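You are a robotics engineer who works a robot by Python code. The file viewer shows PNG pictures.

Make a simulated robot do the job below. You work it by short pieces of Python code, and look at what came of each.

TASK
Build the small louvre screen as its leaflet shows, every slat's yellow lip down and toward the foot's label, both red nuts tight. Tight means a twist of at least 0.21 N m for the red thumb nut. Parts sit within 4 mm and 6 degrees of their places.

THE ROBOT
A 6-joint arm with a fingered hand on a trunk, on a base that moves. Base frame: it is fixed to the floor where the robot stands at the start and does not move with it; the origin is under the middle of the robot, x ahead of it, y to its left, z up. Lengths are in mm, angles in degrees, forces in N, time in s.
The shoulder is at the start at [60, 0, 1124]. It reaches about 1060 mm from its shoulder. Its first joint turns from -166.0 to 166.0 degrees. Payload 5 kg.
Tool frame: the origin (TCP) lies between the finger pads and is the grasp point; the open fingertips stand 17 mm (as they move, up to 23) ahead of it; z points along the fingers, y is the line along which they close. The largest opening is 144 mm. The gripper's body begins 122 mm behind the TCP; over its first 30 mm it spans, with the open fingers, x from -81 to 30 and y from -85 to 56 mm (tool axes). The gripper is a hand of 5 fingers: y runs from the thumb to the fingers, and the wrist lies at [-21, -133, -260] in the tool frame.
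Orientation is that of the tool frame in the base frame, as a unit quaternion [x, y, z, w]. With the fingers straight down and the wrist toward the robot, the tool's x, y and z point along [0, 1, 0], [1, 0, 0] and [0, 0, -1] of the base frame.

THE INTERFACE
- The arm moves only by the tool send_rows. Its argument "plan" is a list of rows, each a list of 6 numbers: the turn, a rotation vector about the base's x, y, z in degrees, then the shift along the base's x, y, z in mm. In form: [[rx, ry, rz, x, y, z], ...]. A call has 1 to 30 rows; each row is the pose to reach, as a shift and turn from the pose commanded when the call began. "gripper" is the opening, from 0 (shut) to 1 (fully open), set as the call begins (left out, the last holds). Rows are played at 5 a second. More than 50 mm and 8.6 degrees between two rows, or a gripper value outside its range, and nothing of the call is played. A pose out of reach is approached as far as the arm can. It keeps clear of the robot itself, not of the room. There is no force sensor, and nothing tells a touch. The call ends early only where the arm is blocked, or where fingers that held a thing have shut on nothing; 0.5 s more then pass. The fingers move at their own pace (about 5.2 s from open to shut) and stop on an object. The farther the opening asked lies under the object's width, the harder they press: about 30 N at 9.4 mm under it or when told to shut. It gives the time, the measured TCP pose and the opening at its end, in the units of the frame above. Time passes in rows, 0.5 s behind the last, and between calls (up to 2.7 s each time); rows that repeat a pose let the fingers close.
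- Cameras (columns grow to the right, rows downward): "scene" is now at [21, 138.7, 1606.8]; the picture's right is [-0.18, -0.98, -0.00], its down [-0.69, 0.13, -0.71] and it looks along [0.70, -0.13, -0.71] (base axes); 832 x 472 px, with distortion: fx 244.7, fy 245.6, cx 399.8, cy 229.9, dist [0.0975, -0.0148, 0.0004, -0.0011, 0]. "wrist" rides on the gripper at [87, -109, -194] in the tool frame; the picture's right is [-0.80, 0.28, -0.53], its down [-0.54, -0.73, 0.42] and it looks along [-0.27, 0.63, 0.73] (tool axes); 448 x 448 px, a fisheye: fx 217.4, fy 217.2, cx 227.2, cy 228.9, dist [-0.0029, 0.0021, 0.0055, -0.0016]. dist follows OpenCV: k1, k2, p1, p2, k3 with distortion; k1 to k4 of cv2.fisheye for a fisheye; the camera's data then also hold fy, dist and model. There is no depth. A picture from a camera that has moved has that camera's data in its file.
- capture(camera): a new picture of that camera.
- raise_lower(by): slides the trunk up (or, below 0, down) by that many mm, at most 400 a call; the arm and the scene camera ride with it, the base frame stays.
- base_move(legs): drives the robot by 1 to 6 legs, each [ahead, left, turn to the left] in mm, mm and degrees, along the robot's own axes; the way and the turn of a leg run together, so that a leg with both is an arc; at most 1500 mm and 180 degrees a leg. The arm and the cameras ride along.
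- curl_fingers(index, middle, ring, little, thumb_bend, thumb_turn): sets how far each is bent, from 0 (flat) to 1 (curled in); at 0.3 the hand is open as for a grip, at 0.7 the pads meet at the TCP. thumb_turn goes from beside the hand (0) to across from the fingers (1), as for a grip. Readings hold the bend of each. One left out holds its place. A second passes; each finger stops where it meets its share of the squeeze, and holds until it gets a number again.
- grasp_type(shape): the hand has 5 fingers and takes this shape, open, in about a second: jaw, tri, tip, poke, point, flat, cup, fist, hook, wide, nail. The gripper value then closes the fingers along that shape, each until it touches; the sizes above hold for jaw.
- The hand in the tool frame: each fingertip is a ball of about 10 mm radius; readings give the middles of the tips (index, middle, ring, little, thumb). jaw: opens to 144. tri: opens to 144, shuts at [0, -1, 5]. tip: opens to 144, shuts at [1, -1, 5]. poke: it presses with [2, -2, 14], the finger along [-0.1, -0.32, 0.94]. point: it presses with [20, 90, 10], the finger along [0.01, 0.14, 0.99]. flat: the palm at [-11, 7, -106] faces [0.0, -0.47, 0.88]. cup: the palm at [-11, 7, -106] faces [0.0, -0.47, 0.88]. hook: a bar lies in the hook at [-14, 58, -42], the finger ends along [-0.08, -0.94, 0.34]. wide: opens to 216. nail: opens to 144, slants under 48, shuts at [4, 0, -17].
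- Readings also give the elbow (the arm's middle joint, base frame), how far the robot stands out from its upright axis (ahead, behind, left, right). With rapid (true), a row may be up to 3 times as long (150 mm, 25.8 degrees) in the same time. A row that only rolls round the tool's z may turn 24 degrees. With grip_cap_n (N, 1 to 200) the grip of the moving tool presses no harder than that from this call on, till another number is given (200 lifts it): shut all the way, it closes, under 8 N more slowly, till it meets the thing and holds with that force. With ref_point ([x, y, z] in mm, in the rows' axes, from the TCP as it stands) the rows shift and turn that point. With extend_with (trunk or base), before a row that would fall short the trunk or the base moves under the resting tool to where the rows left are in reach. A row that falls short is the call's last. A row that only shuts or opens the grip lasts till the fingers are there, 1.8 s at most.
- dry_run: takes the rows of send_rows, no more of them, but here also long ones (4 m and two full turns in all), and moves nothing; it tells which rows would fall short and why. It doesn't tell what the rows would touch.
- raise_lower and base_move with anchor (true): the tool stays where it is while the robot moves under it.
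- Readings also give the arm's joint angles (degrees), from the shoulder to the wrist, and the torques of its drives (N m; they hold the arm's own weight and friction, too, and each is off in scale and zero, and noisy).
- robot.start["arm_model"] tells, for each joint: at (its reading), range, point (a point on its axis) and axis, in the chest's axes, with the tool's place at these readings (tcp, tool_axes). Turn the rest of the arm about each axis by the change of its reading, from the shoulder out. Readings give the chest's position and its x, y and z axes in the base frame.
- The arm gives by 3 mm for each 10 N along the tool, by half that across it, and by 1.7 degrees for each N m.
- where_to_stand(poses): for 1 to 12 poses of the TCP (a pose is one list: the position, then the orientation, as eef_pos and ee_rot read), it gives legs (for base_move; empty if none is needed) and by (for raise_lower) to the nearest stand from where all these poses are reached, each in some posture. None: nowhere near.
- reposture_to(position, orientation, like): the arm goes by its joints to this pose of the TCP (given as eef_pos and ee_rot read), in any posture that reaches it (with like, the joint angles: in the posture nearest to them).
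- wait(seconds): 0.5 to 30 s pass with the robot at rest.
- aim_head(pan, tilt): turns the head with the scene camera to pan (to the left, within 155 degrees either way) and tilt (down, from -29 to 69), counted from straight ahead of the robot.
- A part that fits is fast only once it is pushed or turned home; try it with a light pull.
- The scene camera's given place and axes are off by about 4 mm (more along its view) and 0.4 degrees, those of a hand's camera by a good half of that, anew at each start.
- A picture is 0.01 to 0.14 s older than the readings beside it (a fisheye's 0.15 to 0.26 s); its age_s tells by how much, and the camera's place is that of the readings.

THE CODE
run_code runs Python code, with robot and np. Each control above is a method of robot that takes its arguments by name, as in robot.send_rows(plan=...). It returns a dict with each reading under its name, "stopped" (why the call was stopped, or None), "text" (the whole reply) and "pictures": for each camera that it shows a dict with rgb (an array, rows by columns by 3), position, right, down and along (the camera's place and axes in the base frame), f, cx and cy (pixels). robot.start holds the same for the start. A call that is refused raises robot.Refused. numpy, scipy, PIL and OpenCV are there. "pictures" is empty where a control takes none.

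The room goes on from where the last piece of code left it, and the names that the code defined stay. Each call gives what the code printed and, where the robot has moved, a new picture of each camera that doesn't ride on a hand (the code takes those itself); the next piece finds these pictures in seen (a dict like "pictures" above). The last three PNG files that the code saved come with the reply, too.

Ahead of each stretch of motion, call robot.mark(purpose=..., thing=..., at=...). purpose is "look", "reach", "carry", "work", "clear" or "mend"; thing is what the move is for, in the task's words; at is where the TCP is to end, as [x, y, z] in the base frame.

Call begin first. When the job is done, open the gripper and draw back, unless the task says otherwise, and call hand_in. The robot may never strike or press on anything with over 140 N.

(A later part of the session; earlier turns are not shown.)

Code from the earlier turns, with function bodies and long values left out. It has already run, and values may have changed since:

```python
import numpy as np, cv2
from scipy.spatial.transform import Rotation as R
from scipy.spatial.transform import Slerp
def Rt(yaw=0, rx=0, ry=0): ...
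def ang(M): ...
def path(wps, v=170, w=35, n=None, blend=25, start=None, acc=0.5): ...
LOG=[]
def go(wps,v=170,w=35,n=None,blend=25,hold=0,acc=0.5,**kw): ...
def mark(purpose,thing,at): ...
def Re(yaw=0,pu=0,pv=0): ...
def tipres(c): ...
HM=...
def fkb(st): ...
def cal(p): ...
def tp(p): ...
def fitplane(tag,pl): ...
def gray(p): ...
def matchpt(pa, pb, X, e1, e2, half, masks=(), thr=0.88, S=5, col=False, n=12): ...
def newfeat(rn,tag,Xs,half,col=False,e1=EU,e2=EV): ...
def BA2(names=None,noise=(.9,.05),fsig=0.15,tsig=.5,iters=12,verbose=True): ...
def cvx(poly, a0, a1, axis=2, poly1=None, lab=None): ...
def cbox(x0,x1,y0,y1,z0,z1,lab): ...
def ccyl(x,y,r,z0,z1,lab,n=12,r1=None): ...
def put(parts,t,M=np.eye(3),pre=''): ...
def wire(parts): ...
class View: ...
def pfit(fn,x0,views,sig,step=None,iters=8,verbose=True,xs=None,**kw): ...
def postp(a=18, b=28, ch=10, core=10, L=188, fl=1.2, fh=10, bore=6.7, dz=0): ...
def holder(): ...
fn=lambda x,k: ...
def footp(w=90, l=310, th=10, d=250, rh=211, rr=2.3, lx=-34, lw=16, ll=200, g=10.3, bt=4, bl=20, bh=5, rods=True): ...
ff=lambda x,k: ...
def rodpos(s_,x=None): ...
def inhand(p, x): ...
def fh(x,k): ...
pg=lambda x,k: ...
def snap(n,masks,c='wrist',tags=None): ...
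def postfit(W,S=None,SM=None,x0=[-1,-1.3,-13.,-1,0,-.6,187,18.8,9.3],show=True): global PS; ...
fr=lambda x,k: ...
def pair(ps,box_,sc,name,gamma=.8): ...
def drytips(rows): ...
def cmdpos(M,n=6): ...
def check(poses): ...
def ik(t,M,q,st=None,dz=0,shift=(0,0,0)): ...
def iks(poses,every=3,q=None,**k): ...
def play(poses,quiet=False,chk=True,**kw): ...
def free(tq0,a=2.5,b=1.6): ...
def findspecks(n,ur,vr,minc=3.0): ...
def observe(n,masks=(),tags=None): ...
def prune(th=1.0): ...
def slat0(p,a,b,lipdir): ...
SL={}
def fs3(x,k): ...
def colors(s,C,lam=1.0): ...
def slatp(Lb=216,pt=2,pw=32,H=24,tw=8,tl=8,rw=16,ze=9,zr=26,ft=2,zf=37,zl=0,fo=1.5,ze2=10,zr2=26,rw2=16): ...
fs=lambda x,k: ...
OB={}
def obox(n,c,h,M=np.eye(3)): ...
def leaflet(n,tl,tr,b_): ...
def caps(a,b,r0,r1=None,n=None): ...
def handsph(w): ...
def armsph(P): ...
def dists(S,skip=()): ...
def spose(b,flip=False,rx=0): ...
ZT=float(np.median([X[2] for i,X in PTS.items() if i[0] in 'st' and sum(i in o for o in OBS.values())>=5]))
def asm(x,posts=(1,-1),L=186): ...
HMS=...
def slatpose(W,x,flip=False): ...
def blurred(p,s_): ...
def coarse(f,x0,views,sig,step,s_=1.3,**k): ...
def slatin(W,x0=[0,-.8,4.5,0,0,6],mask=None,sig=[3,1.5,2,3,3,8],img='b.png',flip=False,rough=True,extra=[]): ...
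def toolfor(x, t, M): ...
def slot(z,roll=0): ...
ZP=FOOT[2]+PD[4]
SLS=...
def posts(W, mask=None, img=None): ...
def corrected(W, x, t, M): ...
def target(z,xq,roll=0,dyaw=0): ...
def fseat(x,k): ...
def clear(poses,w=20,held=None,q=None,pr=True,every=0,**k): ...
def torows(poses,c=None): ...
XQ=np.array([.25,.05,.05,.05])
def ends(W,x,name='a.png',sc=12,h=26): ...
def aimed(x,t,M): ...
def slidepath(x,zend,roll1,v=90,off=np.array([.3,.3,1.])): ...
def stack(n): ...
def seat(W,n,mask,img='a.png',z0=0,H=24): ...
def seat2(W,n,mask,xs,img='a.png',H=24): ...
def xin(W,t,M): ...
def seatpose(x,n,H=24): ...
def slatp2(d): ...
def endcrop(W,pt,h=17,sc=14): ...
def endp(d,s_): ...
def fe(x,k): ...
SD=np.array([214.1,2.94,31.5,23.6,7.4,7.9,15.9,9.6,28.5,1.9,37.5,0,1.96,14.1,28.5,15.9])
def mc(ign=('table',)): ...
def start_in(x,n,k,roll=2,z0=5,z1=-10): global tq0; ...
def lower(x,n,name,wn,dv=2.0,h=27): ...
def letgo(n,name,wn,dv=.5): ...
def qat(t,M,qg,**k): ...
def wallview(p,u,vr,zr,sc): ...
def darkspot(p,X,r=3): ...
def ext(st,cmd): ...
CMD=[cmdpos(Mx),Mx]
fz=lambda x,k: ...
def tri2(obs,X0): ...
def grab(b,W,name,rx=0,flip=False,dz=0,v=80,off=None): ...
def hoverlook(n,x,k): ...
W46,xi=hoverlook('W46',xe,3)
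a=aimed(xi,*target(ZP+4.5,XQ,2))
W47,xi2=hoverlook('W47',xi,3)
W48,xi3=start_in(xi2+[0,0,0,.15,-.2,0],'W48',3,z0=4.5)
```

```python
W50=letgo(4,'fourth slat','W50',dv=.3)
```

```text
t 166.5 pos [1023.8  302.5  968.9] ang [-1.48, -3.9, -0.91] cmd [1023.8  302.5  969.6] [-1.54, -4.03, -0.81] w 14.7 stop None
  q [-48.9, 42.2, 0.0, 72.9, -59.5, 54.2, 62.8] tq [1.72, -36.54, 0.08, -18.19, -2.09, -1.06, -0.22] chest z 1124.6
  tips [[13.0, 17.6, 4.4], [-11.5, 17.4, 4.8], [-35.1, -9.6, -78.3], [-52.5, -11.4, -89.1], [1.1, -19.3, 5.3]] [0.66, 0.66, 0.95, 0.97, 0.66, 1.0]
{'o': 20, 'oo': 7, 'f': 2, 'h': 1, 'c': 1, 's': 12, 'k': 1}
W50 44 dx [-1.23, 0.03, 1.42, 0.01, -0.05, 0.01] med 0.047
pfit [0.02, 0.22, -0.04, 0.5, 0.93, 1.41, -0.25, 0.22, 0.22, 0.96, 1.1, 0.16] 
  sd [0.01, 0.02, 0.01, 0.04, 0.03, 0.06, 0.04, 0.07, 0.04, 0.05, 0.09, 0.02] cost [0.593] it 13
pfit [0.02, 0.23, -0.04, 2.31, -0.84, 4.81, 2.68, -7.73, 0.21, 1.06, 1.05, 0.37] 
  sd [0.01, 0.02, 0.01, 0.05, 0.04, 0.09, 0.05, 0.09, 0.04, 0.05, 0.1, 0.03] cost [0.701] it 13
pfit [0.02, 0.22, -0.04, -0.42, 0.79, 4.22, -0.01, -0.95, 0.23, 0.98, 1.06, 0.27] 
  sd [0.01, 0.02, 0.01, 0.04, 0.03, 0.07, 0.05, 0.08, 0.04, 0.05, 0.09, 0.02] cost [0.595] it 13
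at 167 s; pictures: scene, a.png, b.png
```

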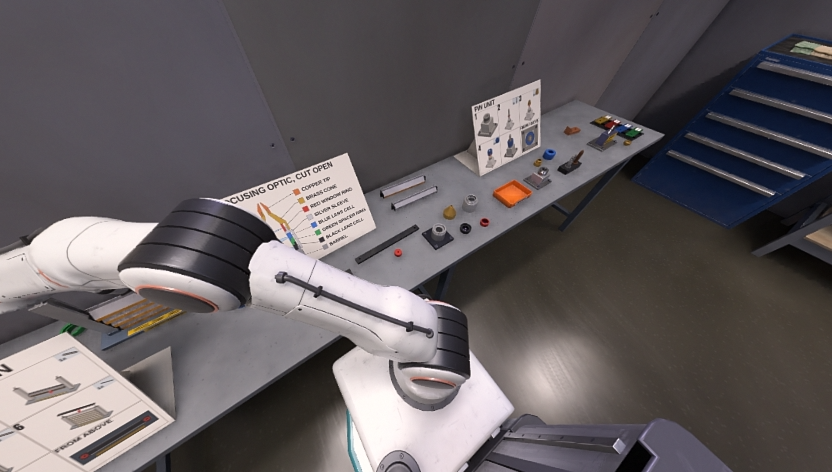

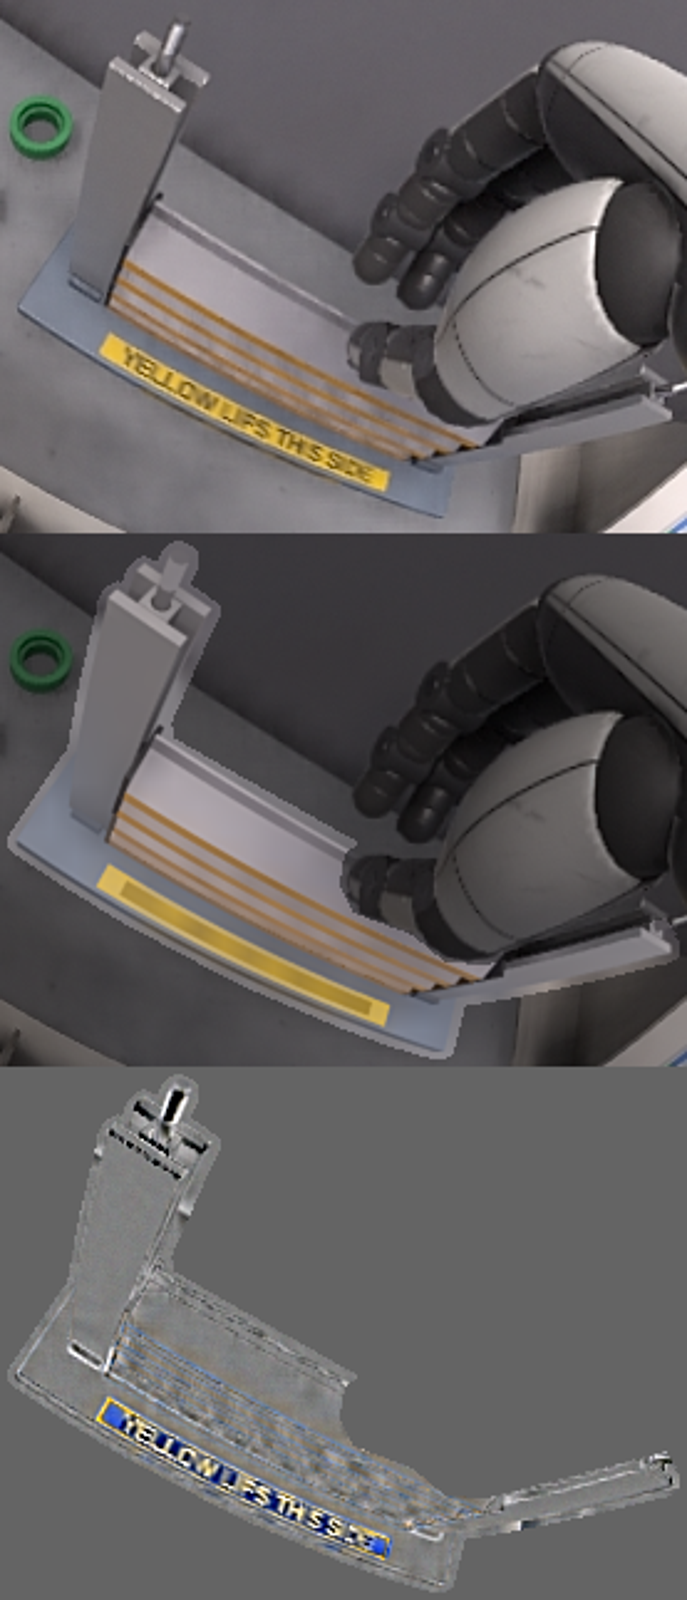

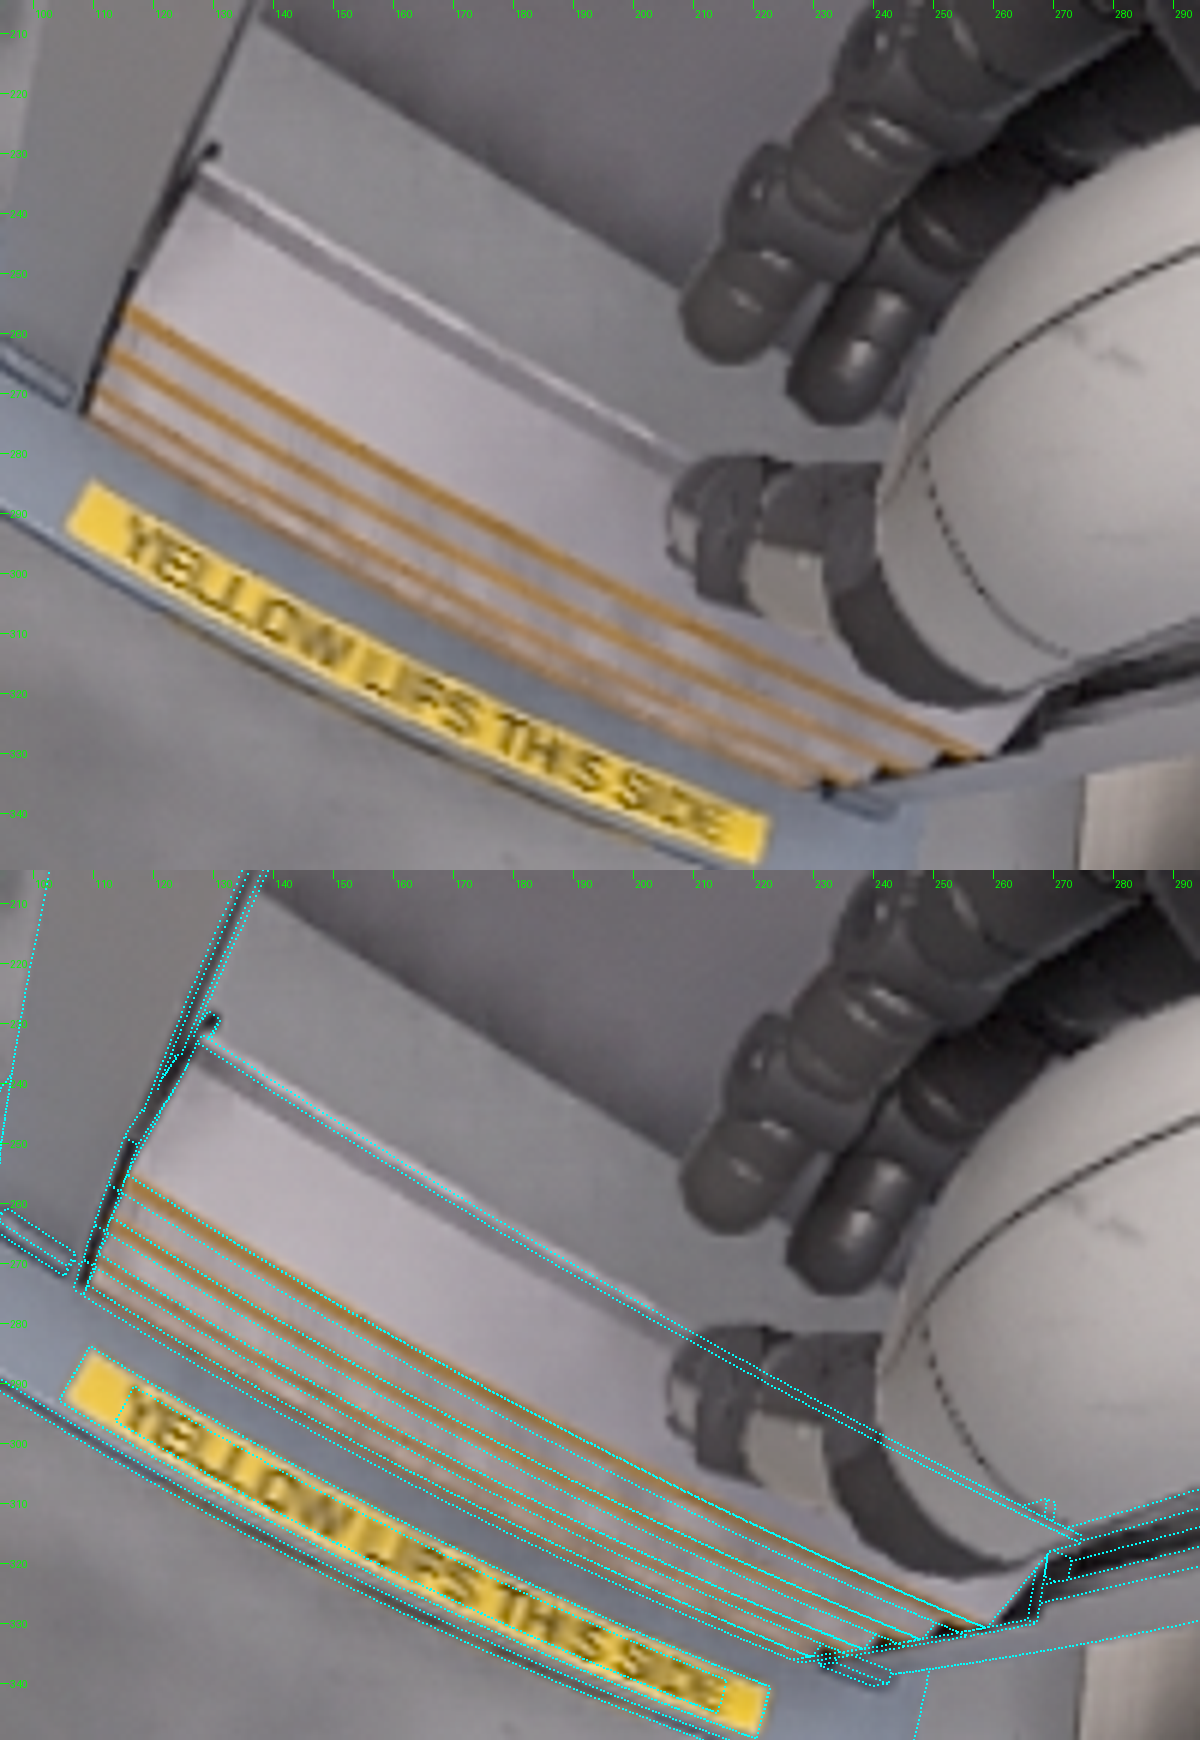

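```python
def tpose(b,rx,fx=12.7,fz=30.0):
    x=SL[b]; M=Rt(x[2],rx); return np.array([x[0],x[1],ZT])+Re(x[2])@[fx,0,fz]-M@[0,8.8,5.1],M
OB.pop('slatE')
g,M=tpose('E',11.5); yE=SL['E'][2]-360; print(g)
ps=path([(np.array([972,296,1000.]),Rt(-20,-1)),(np.array([885,190,1015.]),Rt(-52)),(np.array([850,-200,1000.]),Rt(-118,4)),(np.array([945,-530,960.]),Rt(-172,10.5)),(g+[0,0,58],M),(g+[0,0,22],M)],v=215,w=41,blend=28)
ps+=[ps[-1]]
clear(ps,w=26); assert mc(('table','stack'))>16 and len(ps)<=31
mark('reach','fifth slat',g); play(ps[:30],gripper=24/144)
print(ext(*LOG[-1]))
W51=snap('W51',HM)
def relfit(W,bs,mask=HM,img='b.png'):
    f=lambda x,k: sum([put(slatp(*SD),np.r_[SL[b][:2],ZT]+x[:3],Re(SL[b][2]+x[3]),b) for b in bs],[])
    x=pfit(f,np.zeros(4),[(cal(W),mask)],[2,2,1.5,.3],step=[.4,.4,.4,.2],iters=12); pfit.V[0].img().save(img)
    off=tp(W)[0]-x[:3]-CMD[0]; print('off',off,'by landmarks',tp(W)[0]-CMD[0]); return off
off=relfit(W51,'EF')
```

```text
[ 982.8 -573.9  856.4]
30 rows;  clear {('hand', 'postR'): (24, 4), ('hand', 'stack'): (16, 0), ('hand', 'rodR'): (30, 5), ('arm', 'wall'): (26, 29), ('hand', 'table'): (39, 29)} 
  qmin [-54.6   9.5  55.1 -64.7  55.4  64. ] qmax [ 30.   57.5 114.7 -46.5 112.7 119.9] qend [ 30.   57.5  55.3 -46.5 110.  119.9] maxstep [6.2 7.5 9.8 1.4 8.5 5.3]
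t 173.3 pos [ 982.  -572.   877.6] ang [176.91, 11.42, -0.09] cmd [ 982.8 -573.9  878.4] [177.03, 11.5, 0.0] w 22.7 stop None
  q [29.6, 56.4, 0.0, 57.0, -46.1, 109.2, 120.7] tq [1.29, -37.4, -0.14, -14.83, -1.01, 0.56, -0.27] chest z 1123.7
  tips [[13.2, 22.7, 4.5], [-12.0, 22.0, 4.9], [-35.7, -10.3, -79.0], [-50.6, -11.8, -88.4], [-0.4, -24.3, 5.5]] [0.63, 0.64, 0.95, 0.96, 0.64, 1.0]
(np.float64(1130.8), np.float64(1076.8), np.float64(1120.7))
{}
pfit [-0.45, -1.21, 0.92, -0.04] 
  sd [0.01, 0.02, 0.03, 0.01] cost [0.198] it 3
off [-1.   2.  -1.4] by landmarks [-1.4  0.8 -0.5]
at 173 s; pictures: scene, b.png
```

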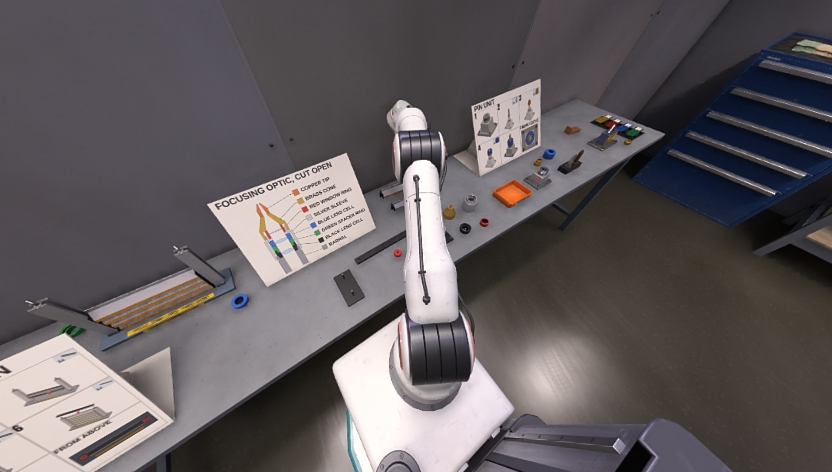

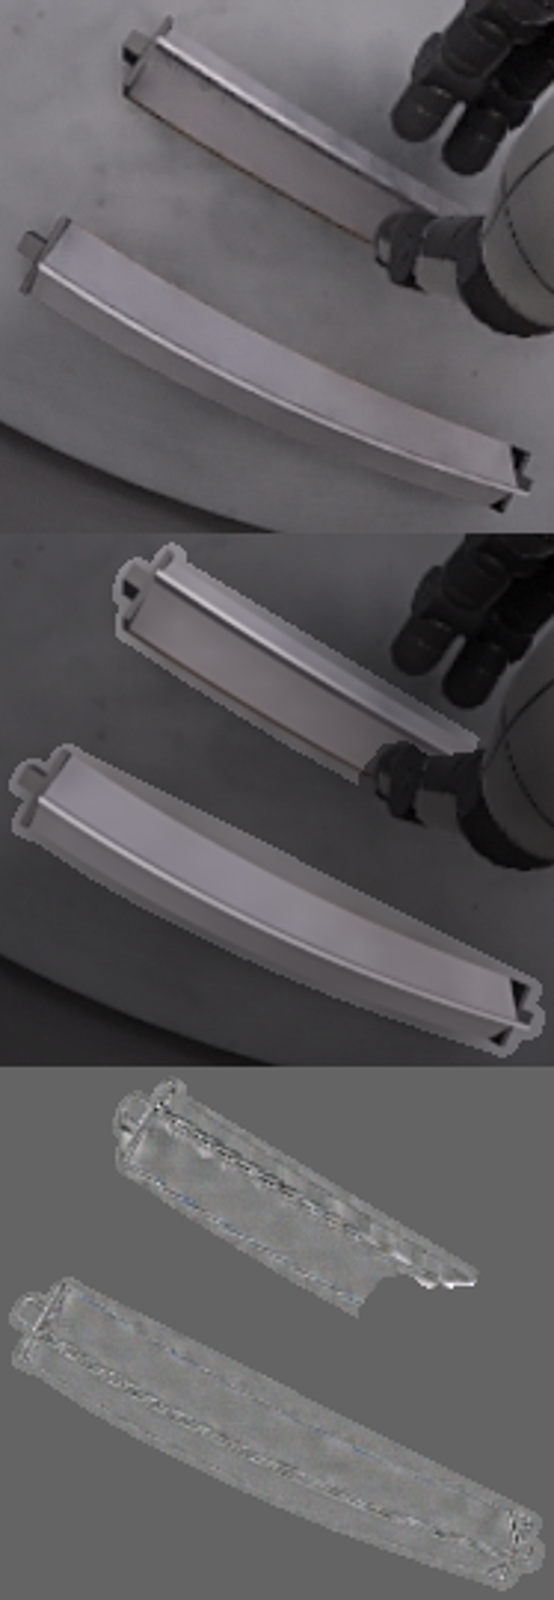

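```python
def grabat(g,M,name,w=14,v=70):
    mark('reach',name,g); go([(g,M)],v=v,gripper=w/144); play([(g,M)]*3,gripper=0,grip_cap_n=16)
grabat(g-np.array([-.7,1.8,-.5]),M,'fifth slat')
W52=snap('W52',HMS); xi=slatin(W52,[0,-.8,3.5,0,0,0]); print(tp(W52)[0],ext(*LOG[-1]))
```

```text
t 174.4 pos [ 985.3 -575.5  856.8] ang [177.0, 11.41, -0.08] cmd [ 983.5 -575.7  856.9] [177.03, 11.5, 0.0] w 14.4 stop None
  q [29.7, 58.5, 0.0, 56.1, -45.3, 107.5, 121.7] tq [1.59, -38.18, 0.28, -14.65, -0.89, 0.57, -0.24] chest z 1123.7
  tips [[12.8, 16.8, 5.8], [-12.4, 16.6, 5.0], [-35.7, -10.3, -79.0], [-50.6, -11.8, -88.4], [0.8, -17.6, 3.5]] [0.66, 0.66, 0.95, 0.96, 0.66, 1.0]
t 175.8 pos [ 984.3 -574.   859.3] ang [176.9, 11.32, -0.16] cmd [ 983.5 -575.7  856.9] [177.03, 11.5, 0.0] w 2.6 stop None
  q [29.7, 58.5, 0.0, 56.0, -45.5, 107.8, 121.6] tq [1.3, -35.25, 0.32, -15.15, -0.78, 0.42, -0.45] chest z 1123.8
  tips [[11.8, 9.3, 6.0], [-12.3, 12.1, 5.6], [-34.9, -8.6, -83.5], [-52.0, -11.0, -91.2], [0.1, -12.1, 3.6]] [0.7, 0.69, 0.97, 0.98, 0.69, 1.0]
{}
pfit [1.35, -1.79, 3.09, 0.67, 0.35, -7.86] 
  sd [0.03, 0.03, 0.06, 0.02, 0.04, 0.04] cost [0.276] it 7
  slat in bench [989.37, -576.94, 822.96] [177.57, 0.36, 3.53]
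[ 983.1 -575.1  859.5] (np.float64(1132.7), np.float64(1077.5), np.float64(1121.4))
at 176 s; pictures: scene, b.png
```

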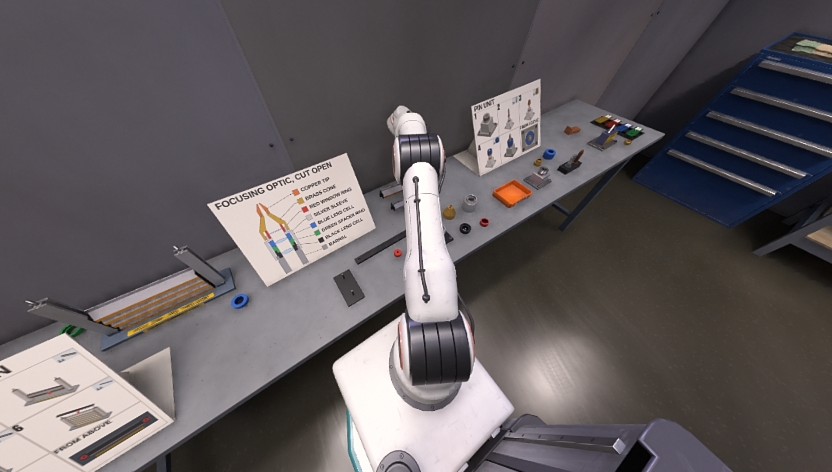

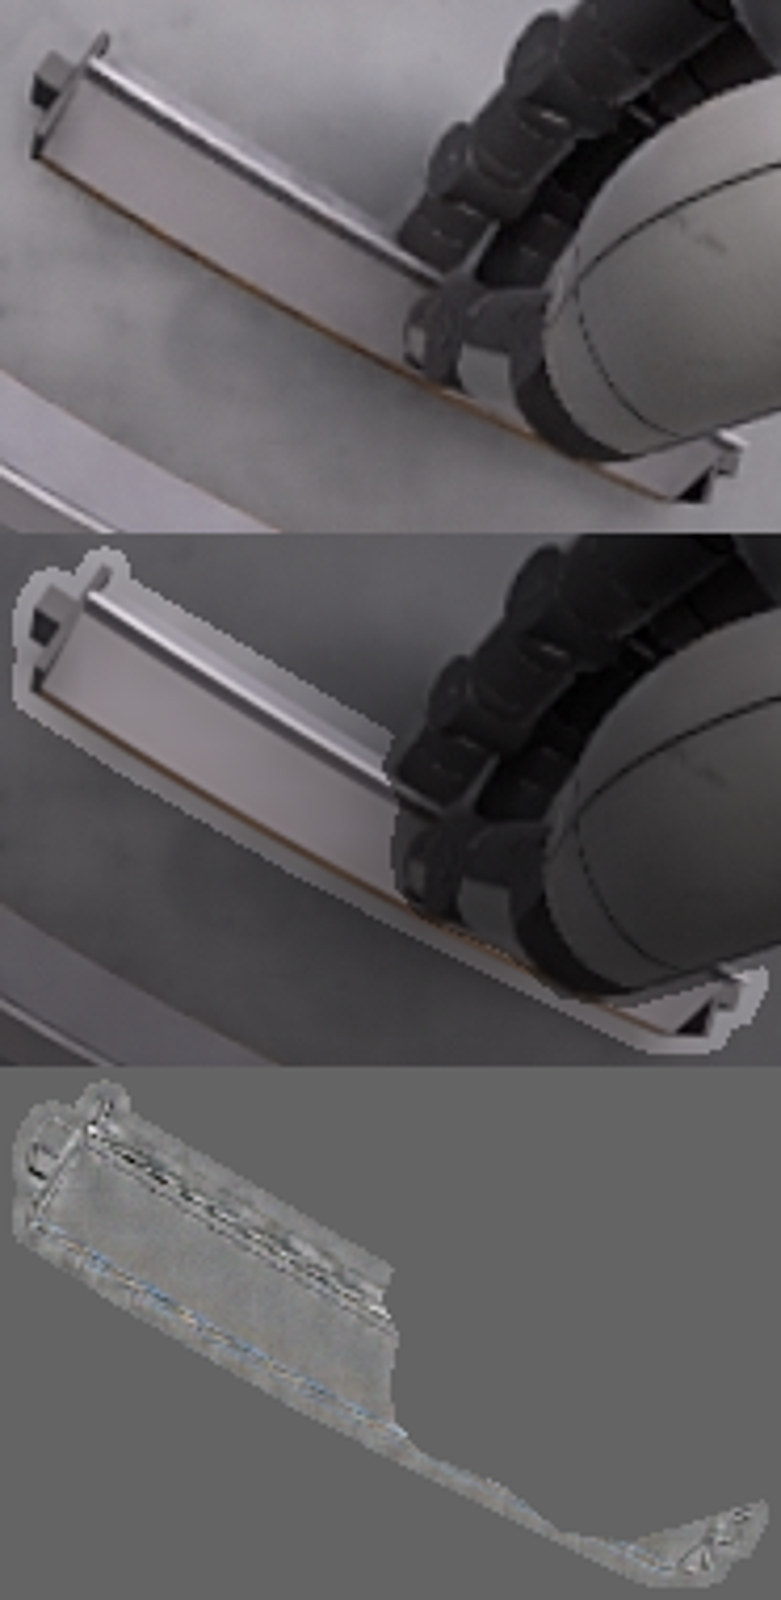

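```python
mark('carry','fifth slat',np.array([1024,302,1066.]))
c=CMD[0].copy(); M=CMD[1]
play([(c+[-.3,0,1.5],M),(c+[-1,0,4.5],M),(c+[-2,0,11],M),(c+[-4,0,21],M),(c+[-6,0,28],M),(c+[-6,0,28],M)])
W53=snap('W53',HMS); xi=slatin(W53,[1.3,-.8,3.,0,0,4])
```

```text
t 177.5 pos [ 977.1 -574.1  885.2] ang [176.89, 11.39, -0.25] cmd [ 977.5 -575.7  884.9] [177.03, 11.5, 0.0] w 2.0 stop None
  q [29.9, 55.2, 0.0, 58.0, -46.3, 109.4, 120.3] tq [1.77, -37.0, 0.07, -15.41, -1.17, 0.75, -0.26] chest z 1123.7
  tips [[12.1, 8.9, 4.8], [-12.8, 10.9, 3.7], [-35.4, -6.6, -89.2], [-52.4, -8.7, -96.9], [0.3, -8.7, 2.6]] [0.7, 0.7, 1.0, 1.0, 0.71, 1.0]
{}
pfit [1.55, 0.67, 3.15, 4.34, 0.98, 5.63] 
  sd [0.03, 0.04, 0.06, 0.02, 0.04, 0.06] cost [0.267] it 7
  slat in bench [988.93, -576.68, 850.58] [-178.88, 1.69, 16.94]
at 177 s; pictures: scene, b.png
```

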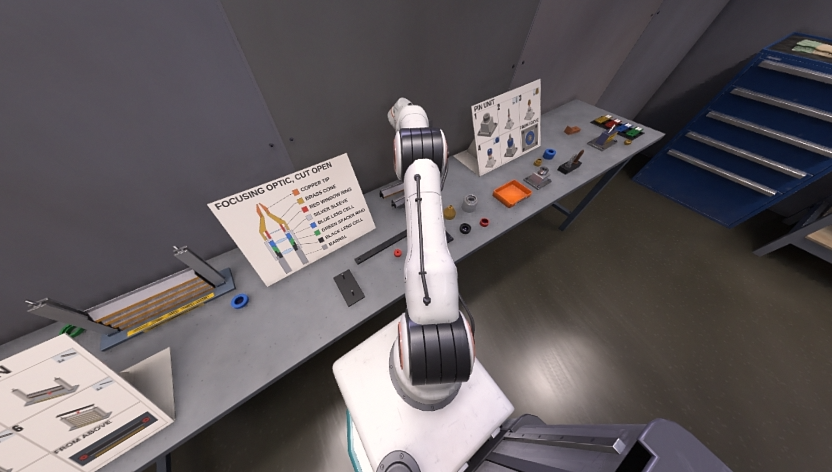

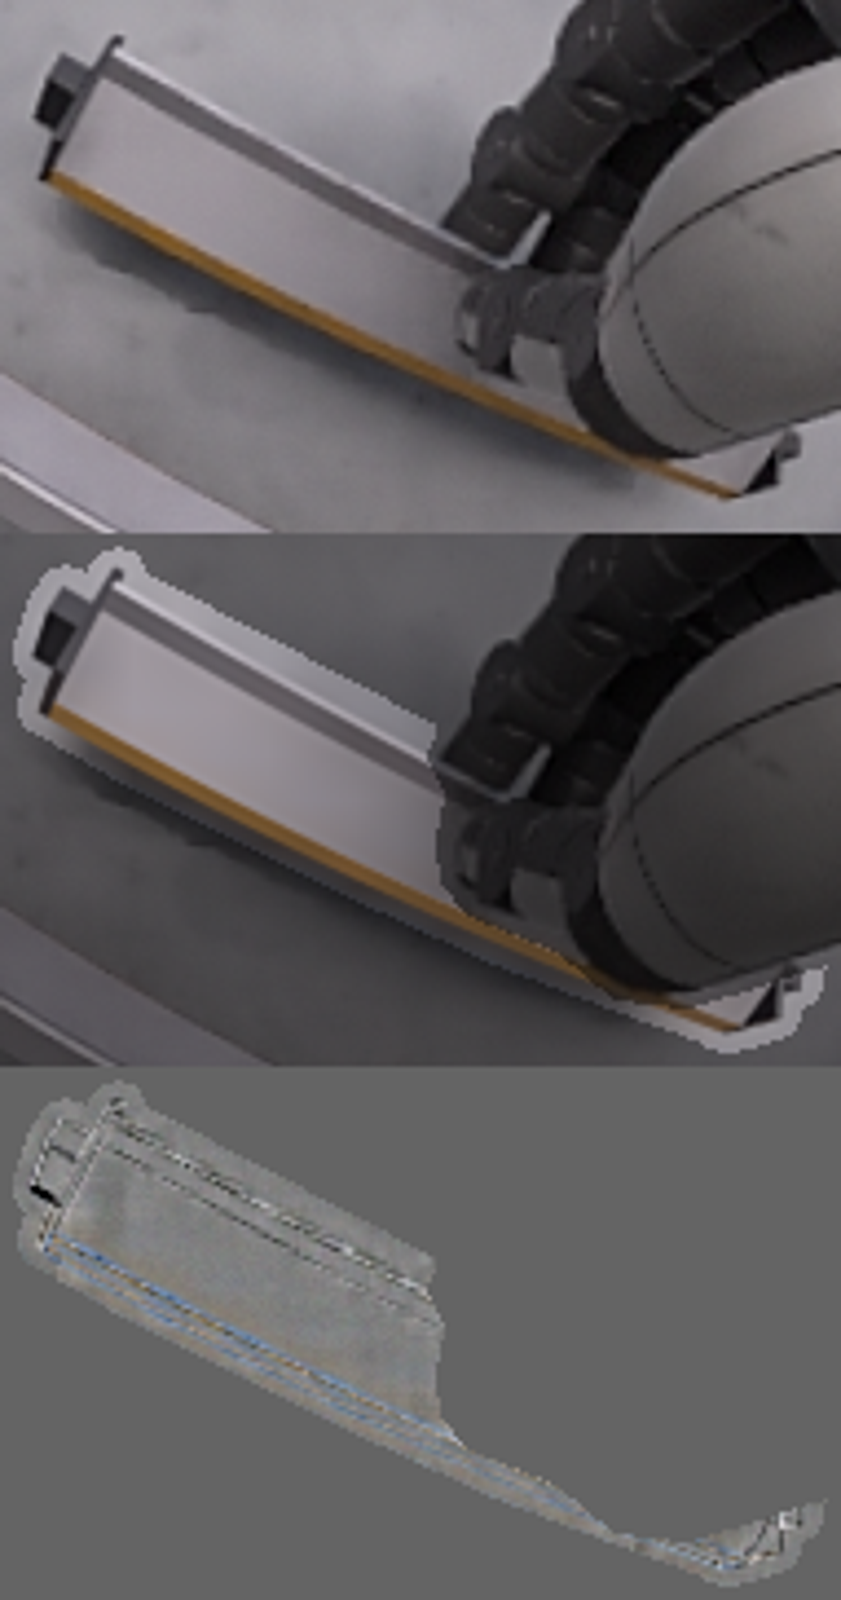

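```python
def path2(wps,vs,w=41,blend=.13,acc=.45,start=None):
    # as path, with a speed for each leg; corners rounded over blend seconds
    P=[(start or CMD)[0]]+[np.array(a,float) for a,b in wps]; Rs=[(start or CMD)[1]]
    for a,b in wps: Rs.append(Rs[-1] if b is None else b)
    Rs=R.from_matrix(np.array(Rs)); P=np.array(P)
    d=np.maximum(np.linalg.norm(np.diff(P,axis=0),axis=1)/np.array(vs),np.degrees((Rs[1:]*Rs[:-1].inv()).magnitude())/w)+1e-6
    t=np.r_[0,np.cumsum(d)]; T=t[-1]; tt=np.linspace(0,T,900); PP=np.stack([np.interp(tt,t,P[:,i]) for i in range(3)],1); Q=Slerp(t,Rs)(np.clip(tt,0,T)).as_quat()
    for i in range(1,len(Q)):
        if Q[i]@Q[i-1]<0: Q[i]*=-1
    A=np.c_[PP,Q]; k=int(min(blend/T*900,400))
    if k>0:
        E=np.r_[2*A[0]-A[k:0:-1],A,2*A[-1]-A[-2:-k-2:-1]]; A=np.stack([np.convolve(E[:,i],np.ones(2*k+1)/(2*k+1),'valid') for i in range(7)],1)
    ta=min(acc,T); Tt=T+ta; n=max(2,int(np.ceil(Tt*5))); x=np.arange(1,n+1)/n*Tt
    s_=np.where(x<ta,x*x/2/ta,np.where(x>Tt-ta,T-(Tt-x)**2/2/ta,x-ta/2)); B=np.stack([np.interp(s_,tt,A[:,i]) for i in range(7)],1)
    return [(b[:3],R.from_quat(b[3:]).as_matrix()) for b in B]
OFF=np.array([0,1.,-.2])
T,MT=aimed(xi,*slot(ZP+8,roll=2)); print(T,ang(MT))
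ps=path2([(np.array([935,-515,955.]),Rt(-170,9)),(np.array([865,-270,1025.]),Rt(-122,3)),(np.array([875,30,1080.]),Rt(-64,-1)),(np.array([950,245,1100.]),Rt(-23,-3)),(T+[-3,-1,34],MT),(T,MT)],[200,230,230,220,170,70])
print(len(ps)); clear(ps[:-4],w=2,held=SLS)
assert mc(('table',))>12 and len(ps)<=30
ps=(ps+[ps[-1]])[:30]
mark('carry','fifth slat',T); play(ps)
W54,xi=hoverlook('W54',xi,4)
```

```text
[1022.7  300.1 1062.6] [-4.9 -3.7 -0.7]
29
25 rows;  clear {('arm', 'wall'): (34, 0), ('part', 'table'): (32, 0), ('part', 'postR'): (38, 18), ('part', 'rodR'): (24, 24), ('part', 'rodL'): (26, 24)} 
  qmin [-52.9   6.4  60.  -67.6  72.2  51.5] qmax [ 29.8  53.7 112.4 -46.4 108.5 120.1] qend [-50.1  35.7  65.3 -59.3  72.2  51.5] maxstep [6.2 6.2 7.8 3.1 4.9 6.2]
t 184.6 pos [1021.4  299.4 1063.9] ang [-5.02, -3.35, -0.81] cmd [1022.7  300.1 1062.6] [-4.94, -3.69, -0.7] w 0.7 stop None
  q [-49.3, 38.2, 0.0, 65.8, -57.8, 67.2, 52.4] tq [1.73, -37.28, 0.2, -19.15, -2.37, -1.57, -0.22] chest z 1124.0
  tips [[12.1, 8.0, 4.5], [-13.6, 9.7, 4.6], [-36.5, -5.4, -92.8], [-53.4, -8.5, -100.2], [-1.5, -9.7, 2.2]] [0.7, 0.7, 1.0, 1.0, 0.7, 1.0]
{'o': 3, 'f': 2, 't': 1, 'h': 1, 'c': 1, 's': 13, 'k': 2}
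W54 23 dx [-2.42, -2.09, -0.34, 0.06, -0.08, -0.02] med 0.075
pfit [0.98, 0.38, 2.98, 3.93, 1.78, 6.75] 
  sd [0.03, 0.04, 0.06, 0.02, 0.04, 0.08] cost [0.369] it 2
  slat in bench [1018.23, 302.78, 1026.54] [-1.11, 0.82, 3.37]
off [-1.2  1.2  0.7] [-0.2  0.3 -0. ]
pfit [0.27, 0.04, 0.07, -1.56, 0.52, -0.25, -0.55] 
  sd [0.07, 0.03, 0.07, 0.11, 0.13, 0.15, 0.19] cost [0.677] it 7
at 185 s; pictures: scene, b.png, a.png
```

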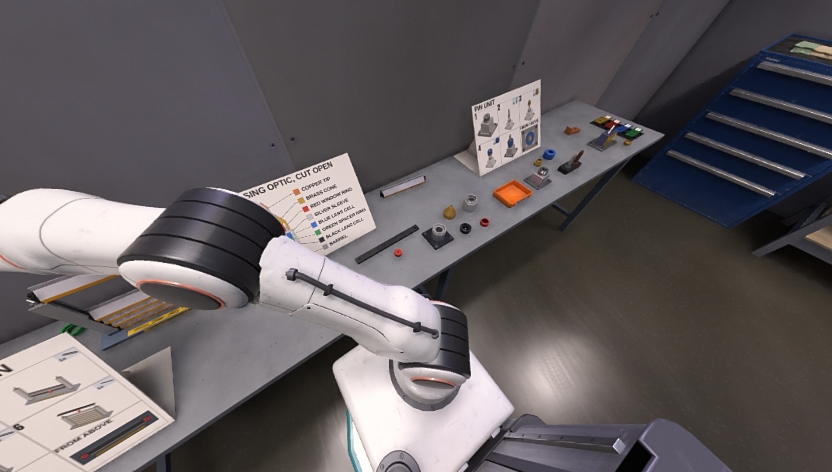

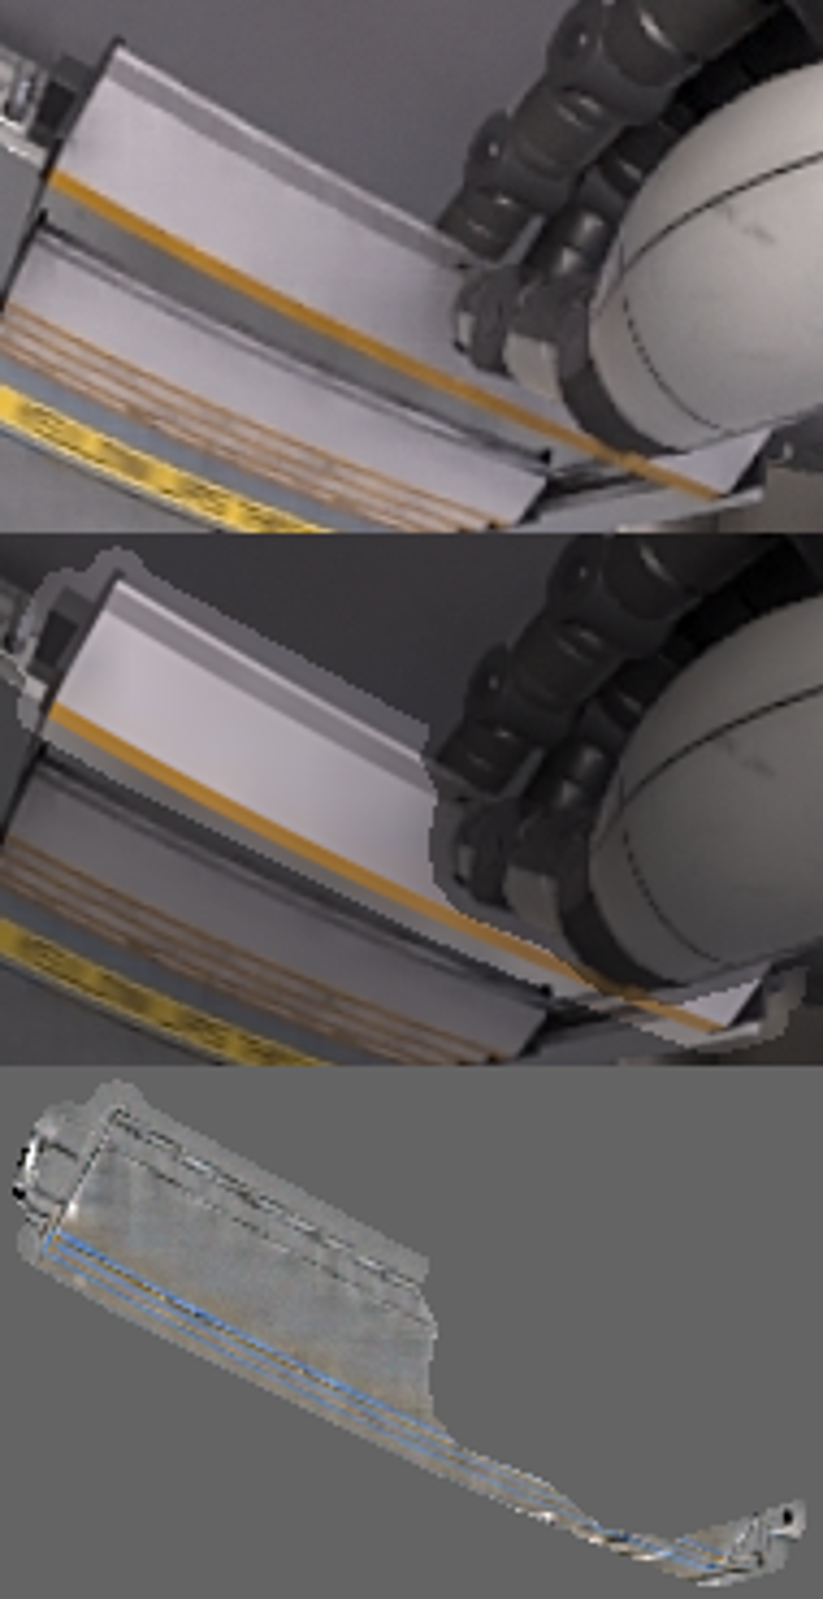

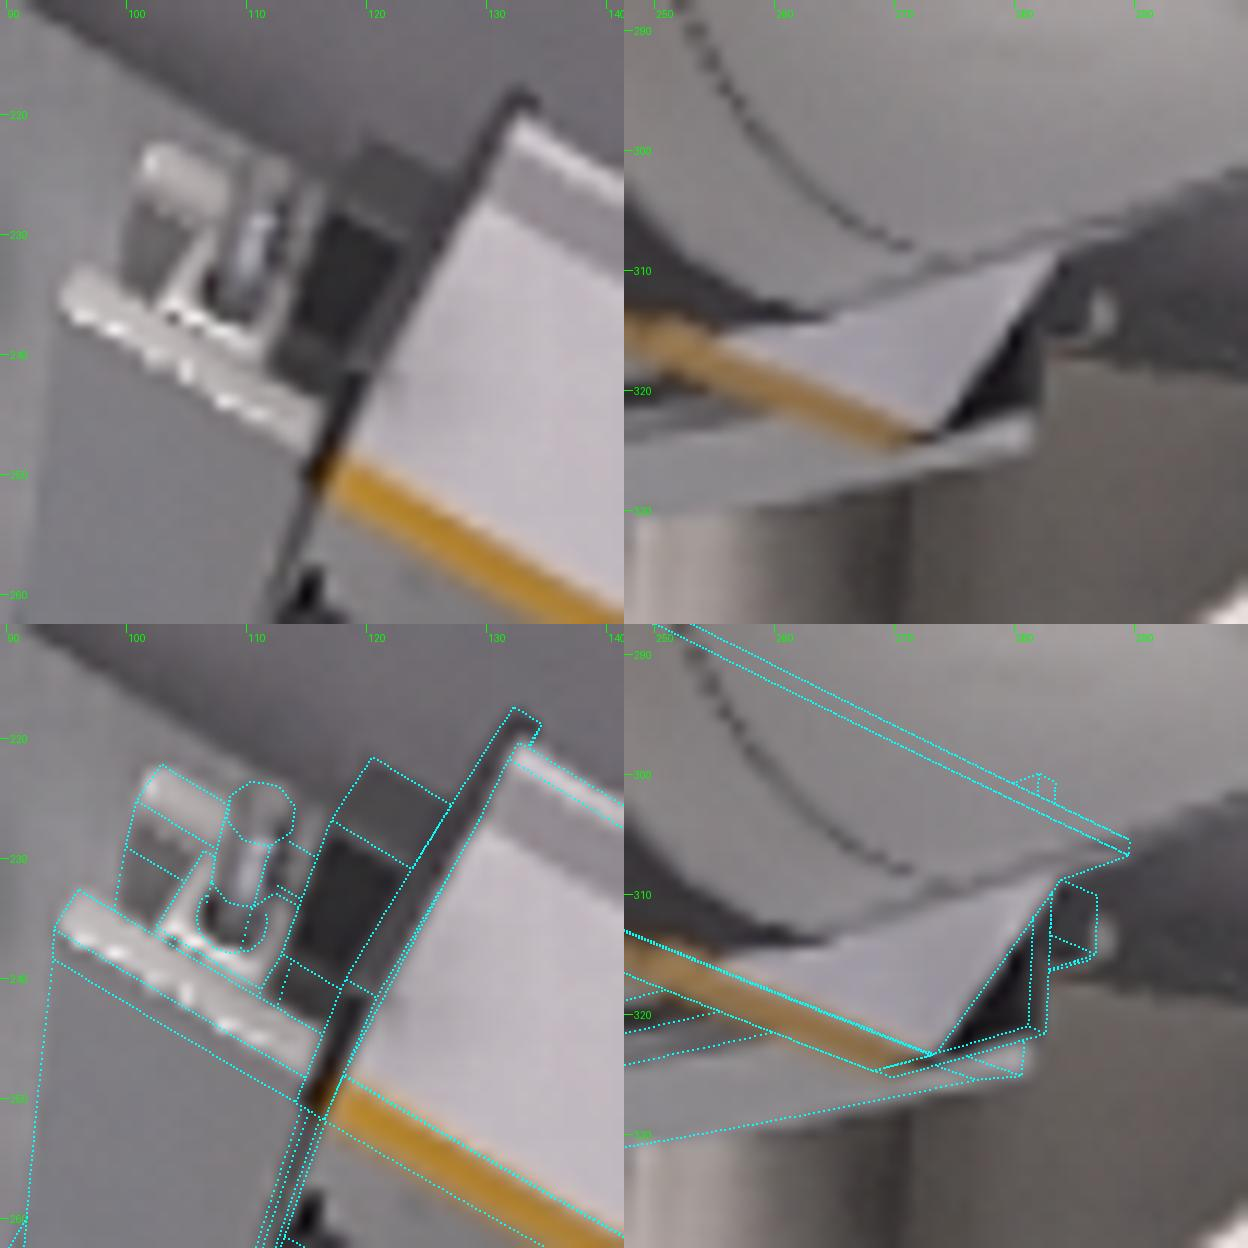

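```python
OFF=np.array([-.3,.6,-.3])
W55,xi2=start_in(xi,'W55',4)
```

```text
[1023.4  301.1 1059.5] [-4.6 -4.9 -1.5]
t 186.2 pos [1023.4  301.4 1045.4] ang [-4.64, -4.78, -1.97] cmd [1023.4  301.1 1044.5] [-4.58, -4.86, -1.45] w 0.2 stop None
  q [-49.8, 39.3, 0.0, 67.0, -60.2, 65.5, 55.2] tq [1.99, -37.47, 0.41, -18.61, -2.46, -1.35, -0.31] chest z 1124.0
  tips [[12.1, 8.0, 4.5], [-11.9, 10.8, 3.2], [-36.5, -5.4, -92.8], [-53.4, -8.5, -100.2], [-1.1, -8.4, 3.6]] [0.7, 0.7, 1.0, 1.0, 0.71, 1.0]
  dtq [0.26, -0.19, 0.21, 0.54, -0.09, 0.22, -0.09]
{'o': 42, 'oo': 26, 'f': 2, 't': 1, 'h': 1, 'c': 1, 's': 12, 'k': 1}
W55 86 dx [-0.62, -0.46, 1.88, -0.04, 0.04, -0.0] med 0.045
pfit [0.98, -0.33, 2.26, 3.9, 1.45, 5.81] 
  sd [0.03, 0.04, 0.07, 0.02, 0.04, 0.08] cost [0.366] it 9
  slat in bench [1020.69, 301.32, 1008.11] [-0.66, -0.69, 1.13]
[-0.1 -0.4 -0.2]
at 186 s; pictures: scene, a.png
```

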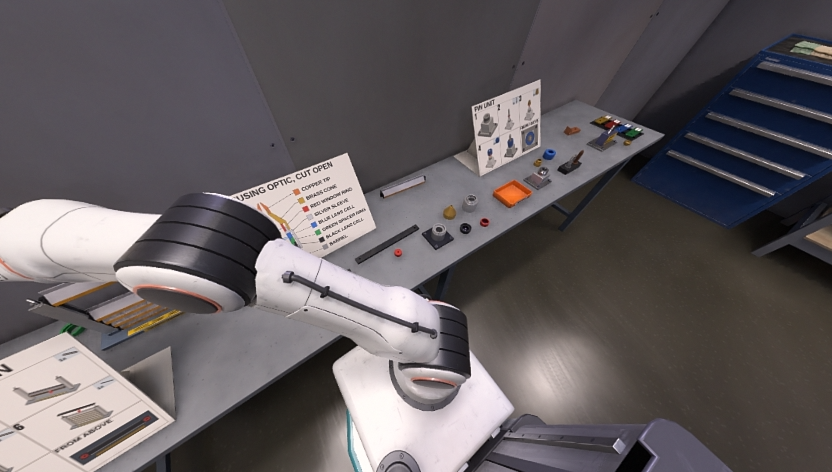

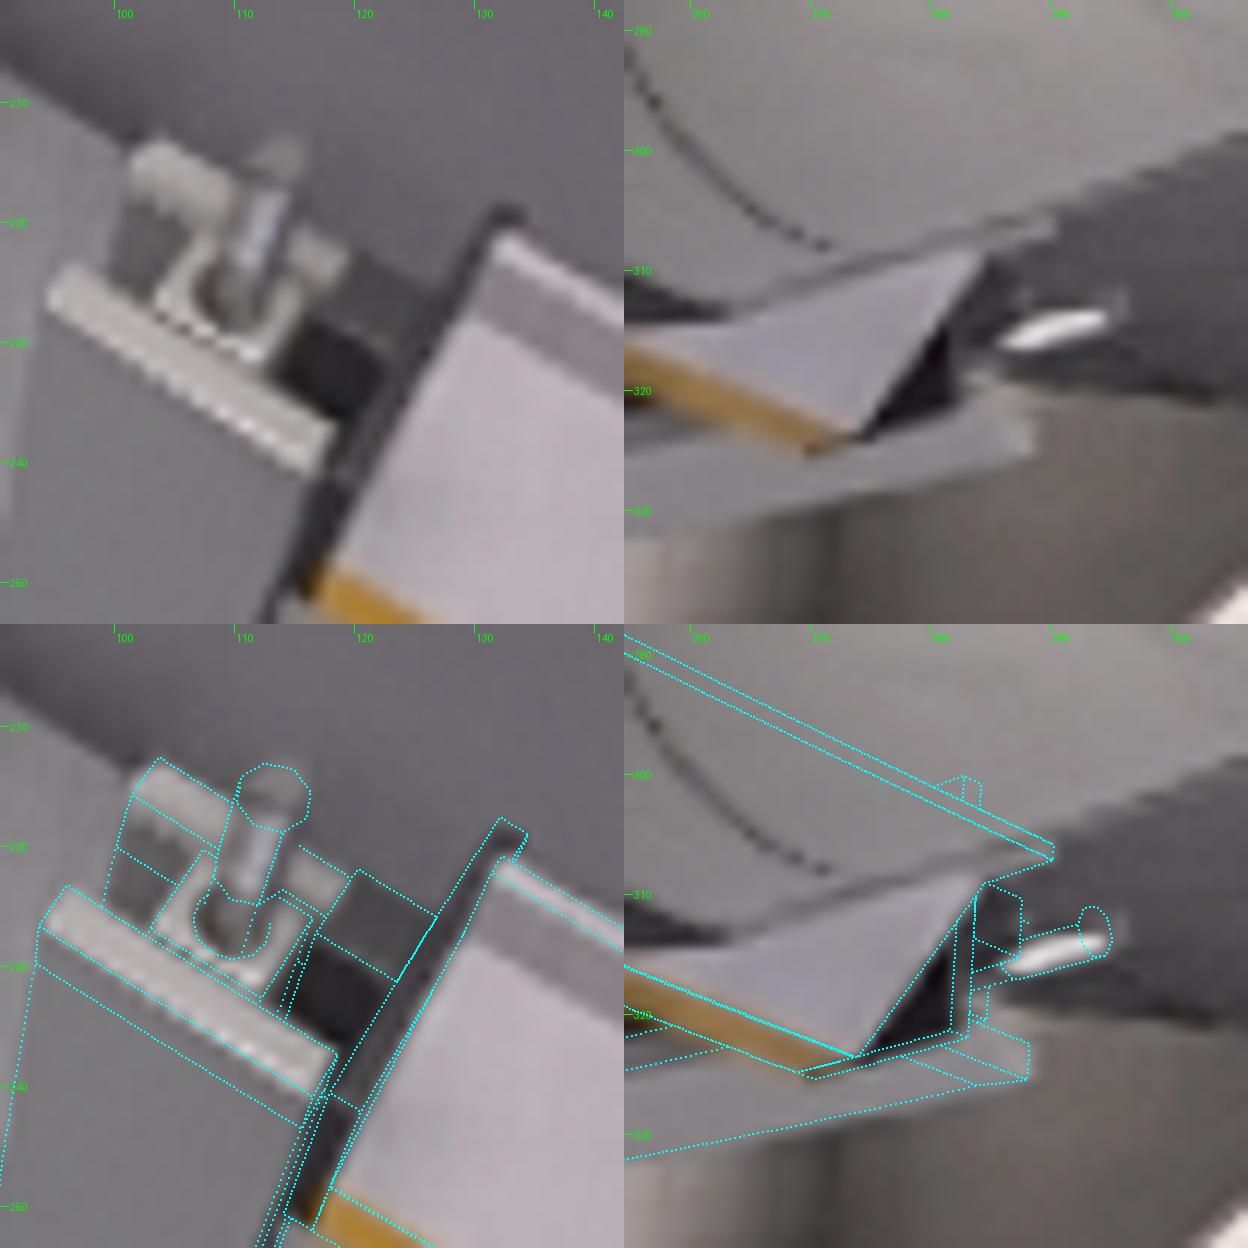

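```python
OFF=np.array([.1,-.4,-.3])
W56,xi3=lower(xi2+[0,0,0,0,-.2,0],5,'fifth slat','W56',h=28)
t_,M_=slatpose(W56,xi3); pit=R.from_matrix(M_).as_euler('ZXY',degrees=True)[1]
if t_[1]>303.3 and abs(pit)<1.5: W57=letgo(5,'fifth slat','W57',dv=.3)
```

```text
9 rows;  clear {('hand', 'postR'): (37, 6), ('hand', 'stack'): (36, 8)} 
  qmin [-49.6  38.9  68.  -59.9  59.5  56.2] qmax [-49.2  41.7  70.6 -59.7  64.3  61.2] qend [-49.3  41.7  70.3 -59.7  59.5  61.2] maxstep [0.1 0.7 0.8 0.1 1.4 1.4]
t 188.7 pos [1024.3  303.4  992.4] ang [-4.42, -3.87, -1.48] cmd [1023.7  304.   992.7] [-4.5, -3.89, -0.99] w 0.2 stop None
  q [-49.6, 42.2, 0.0, 69.3, -59.9, 60.7, 60.3] tq [-0.03, -37.57, 0.16, -19.64, -2.09, -1.5, -0.16] chest z 1124.0
  tips [[12.1, 8.0, 4.5], [-11.9, 10.8, 3.2], [-36.5, -5.4, -92.8], [-53.4, -8.5, -100.2], [-1.1, -8.4, 3.6]] [0.7, 0.7, 1.0, 1.0, 0.71, 1.0]
{'o': 10, 'oo': 3, 'f': 2, 't': 1, 'h': 1, 'c': 1, 's': 12, 'k': 1}
W56 31 dx [-0.77, 0.44, 1.78, 0.09, -0.07, 0.11] med 0.064
pfit [0.76, -0.48, 2.42, 4.06, 1.43, 5.56] 
  sd [0.03, 0.05, 0.08, 0.02, 0.04, 0.08] cost [0.374] it 7
  slat in bench [1020.61, 303.66, 955.64] [-0.49, -0.34, 1.93]
[ 0.3 -0.9 -0.7]
t 190.4 pos [1024.4  304.6  992.6] ang [-4.42, -3.87, -1.48] cmd [1023.7  304.3  992.7] [-4.5, -3.89, -0.99] w 17.4 stop None
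  q [-49.6, 42.4, 0.0, 69.0, -59.9, 60.8, 60.2] tq [1.76, -36.88, 0.49, -18.29, -2.23, -1.16, -0.19] chest z 1124.0
  tips [[12.1, 18.1, 5.1], [-11.4, 18.5, 5.3], [-34.7, -9.0, -81.1], [-51.7, -10.8, -88.9], [0.3, -18.8, 4.0]] [0.66, 0.66, 0.96, 0.97, 0.65, 1.0]
{'o': 32, 'oo': 16, 'f': 2, 't': 1, 'h': 1, 'c': 1, 's': 11, 'k': 1}
W57 65 dx [-0.85, -0.62, 0.94, -0.03, 0.09, 0.07] med 0.063
pfit [0.07, 0.26, -0.01, 0.52, 0.7, 1.24, -0.47, 0.01, 0.63, 0.74, 0.6, -0.23] 
  sd [0.01, 0.02, 0.01, 0.04, 0.03, 0.07, 0.04, 0.08, 0.04, 0.05, 0.11, 0.02] cost [0.607] it 13
pfit [0.07, 0.29, -0.0, 1.08, -1.01, 6.54, 3.77, -3.98, 1.09, -1.41, -0.7, 0.21] 
  sd [0.01, 0.02, 0.01, 0.06, 0.05, 0.08, 0.05, 0.14, 0.05, 0.07, 0.12, 0.03] cost [0.743] it 13
pfit [0.07, 0.26, -0.01, -1.57, 0.21, 7.24, -1.32, -1.64, 0.63, 0.75, 0.58, -0.56] 
  sd [0.01, 0.02, 0.01, 0.05, 0.04, 0.09, 0.05, 0.07, 0.04, 0.05, 0.11, 0.03] cost [0.609] it 13
at 190 s; pictures: scene, a.png, b.png
```

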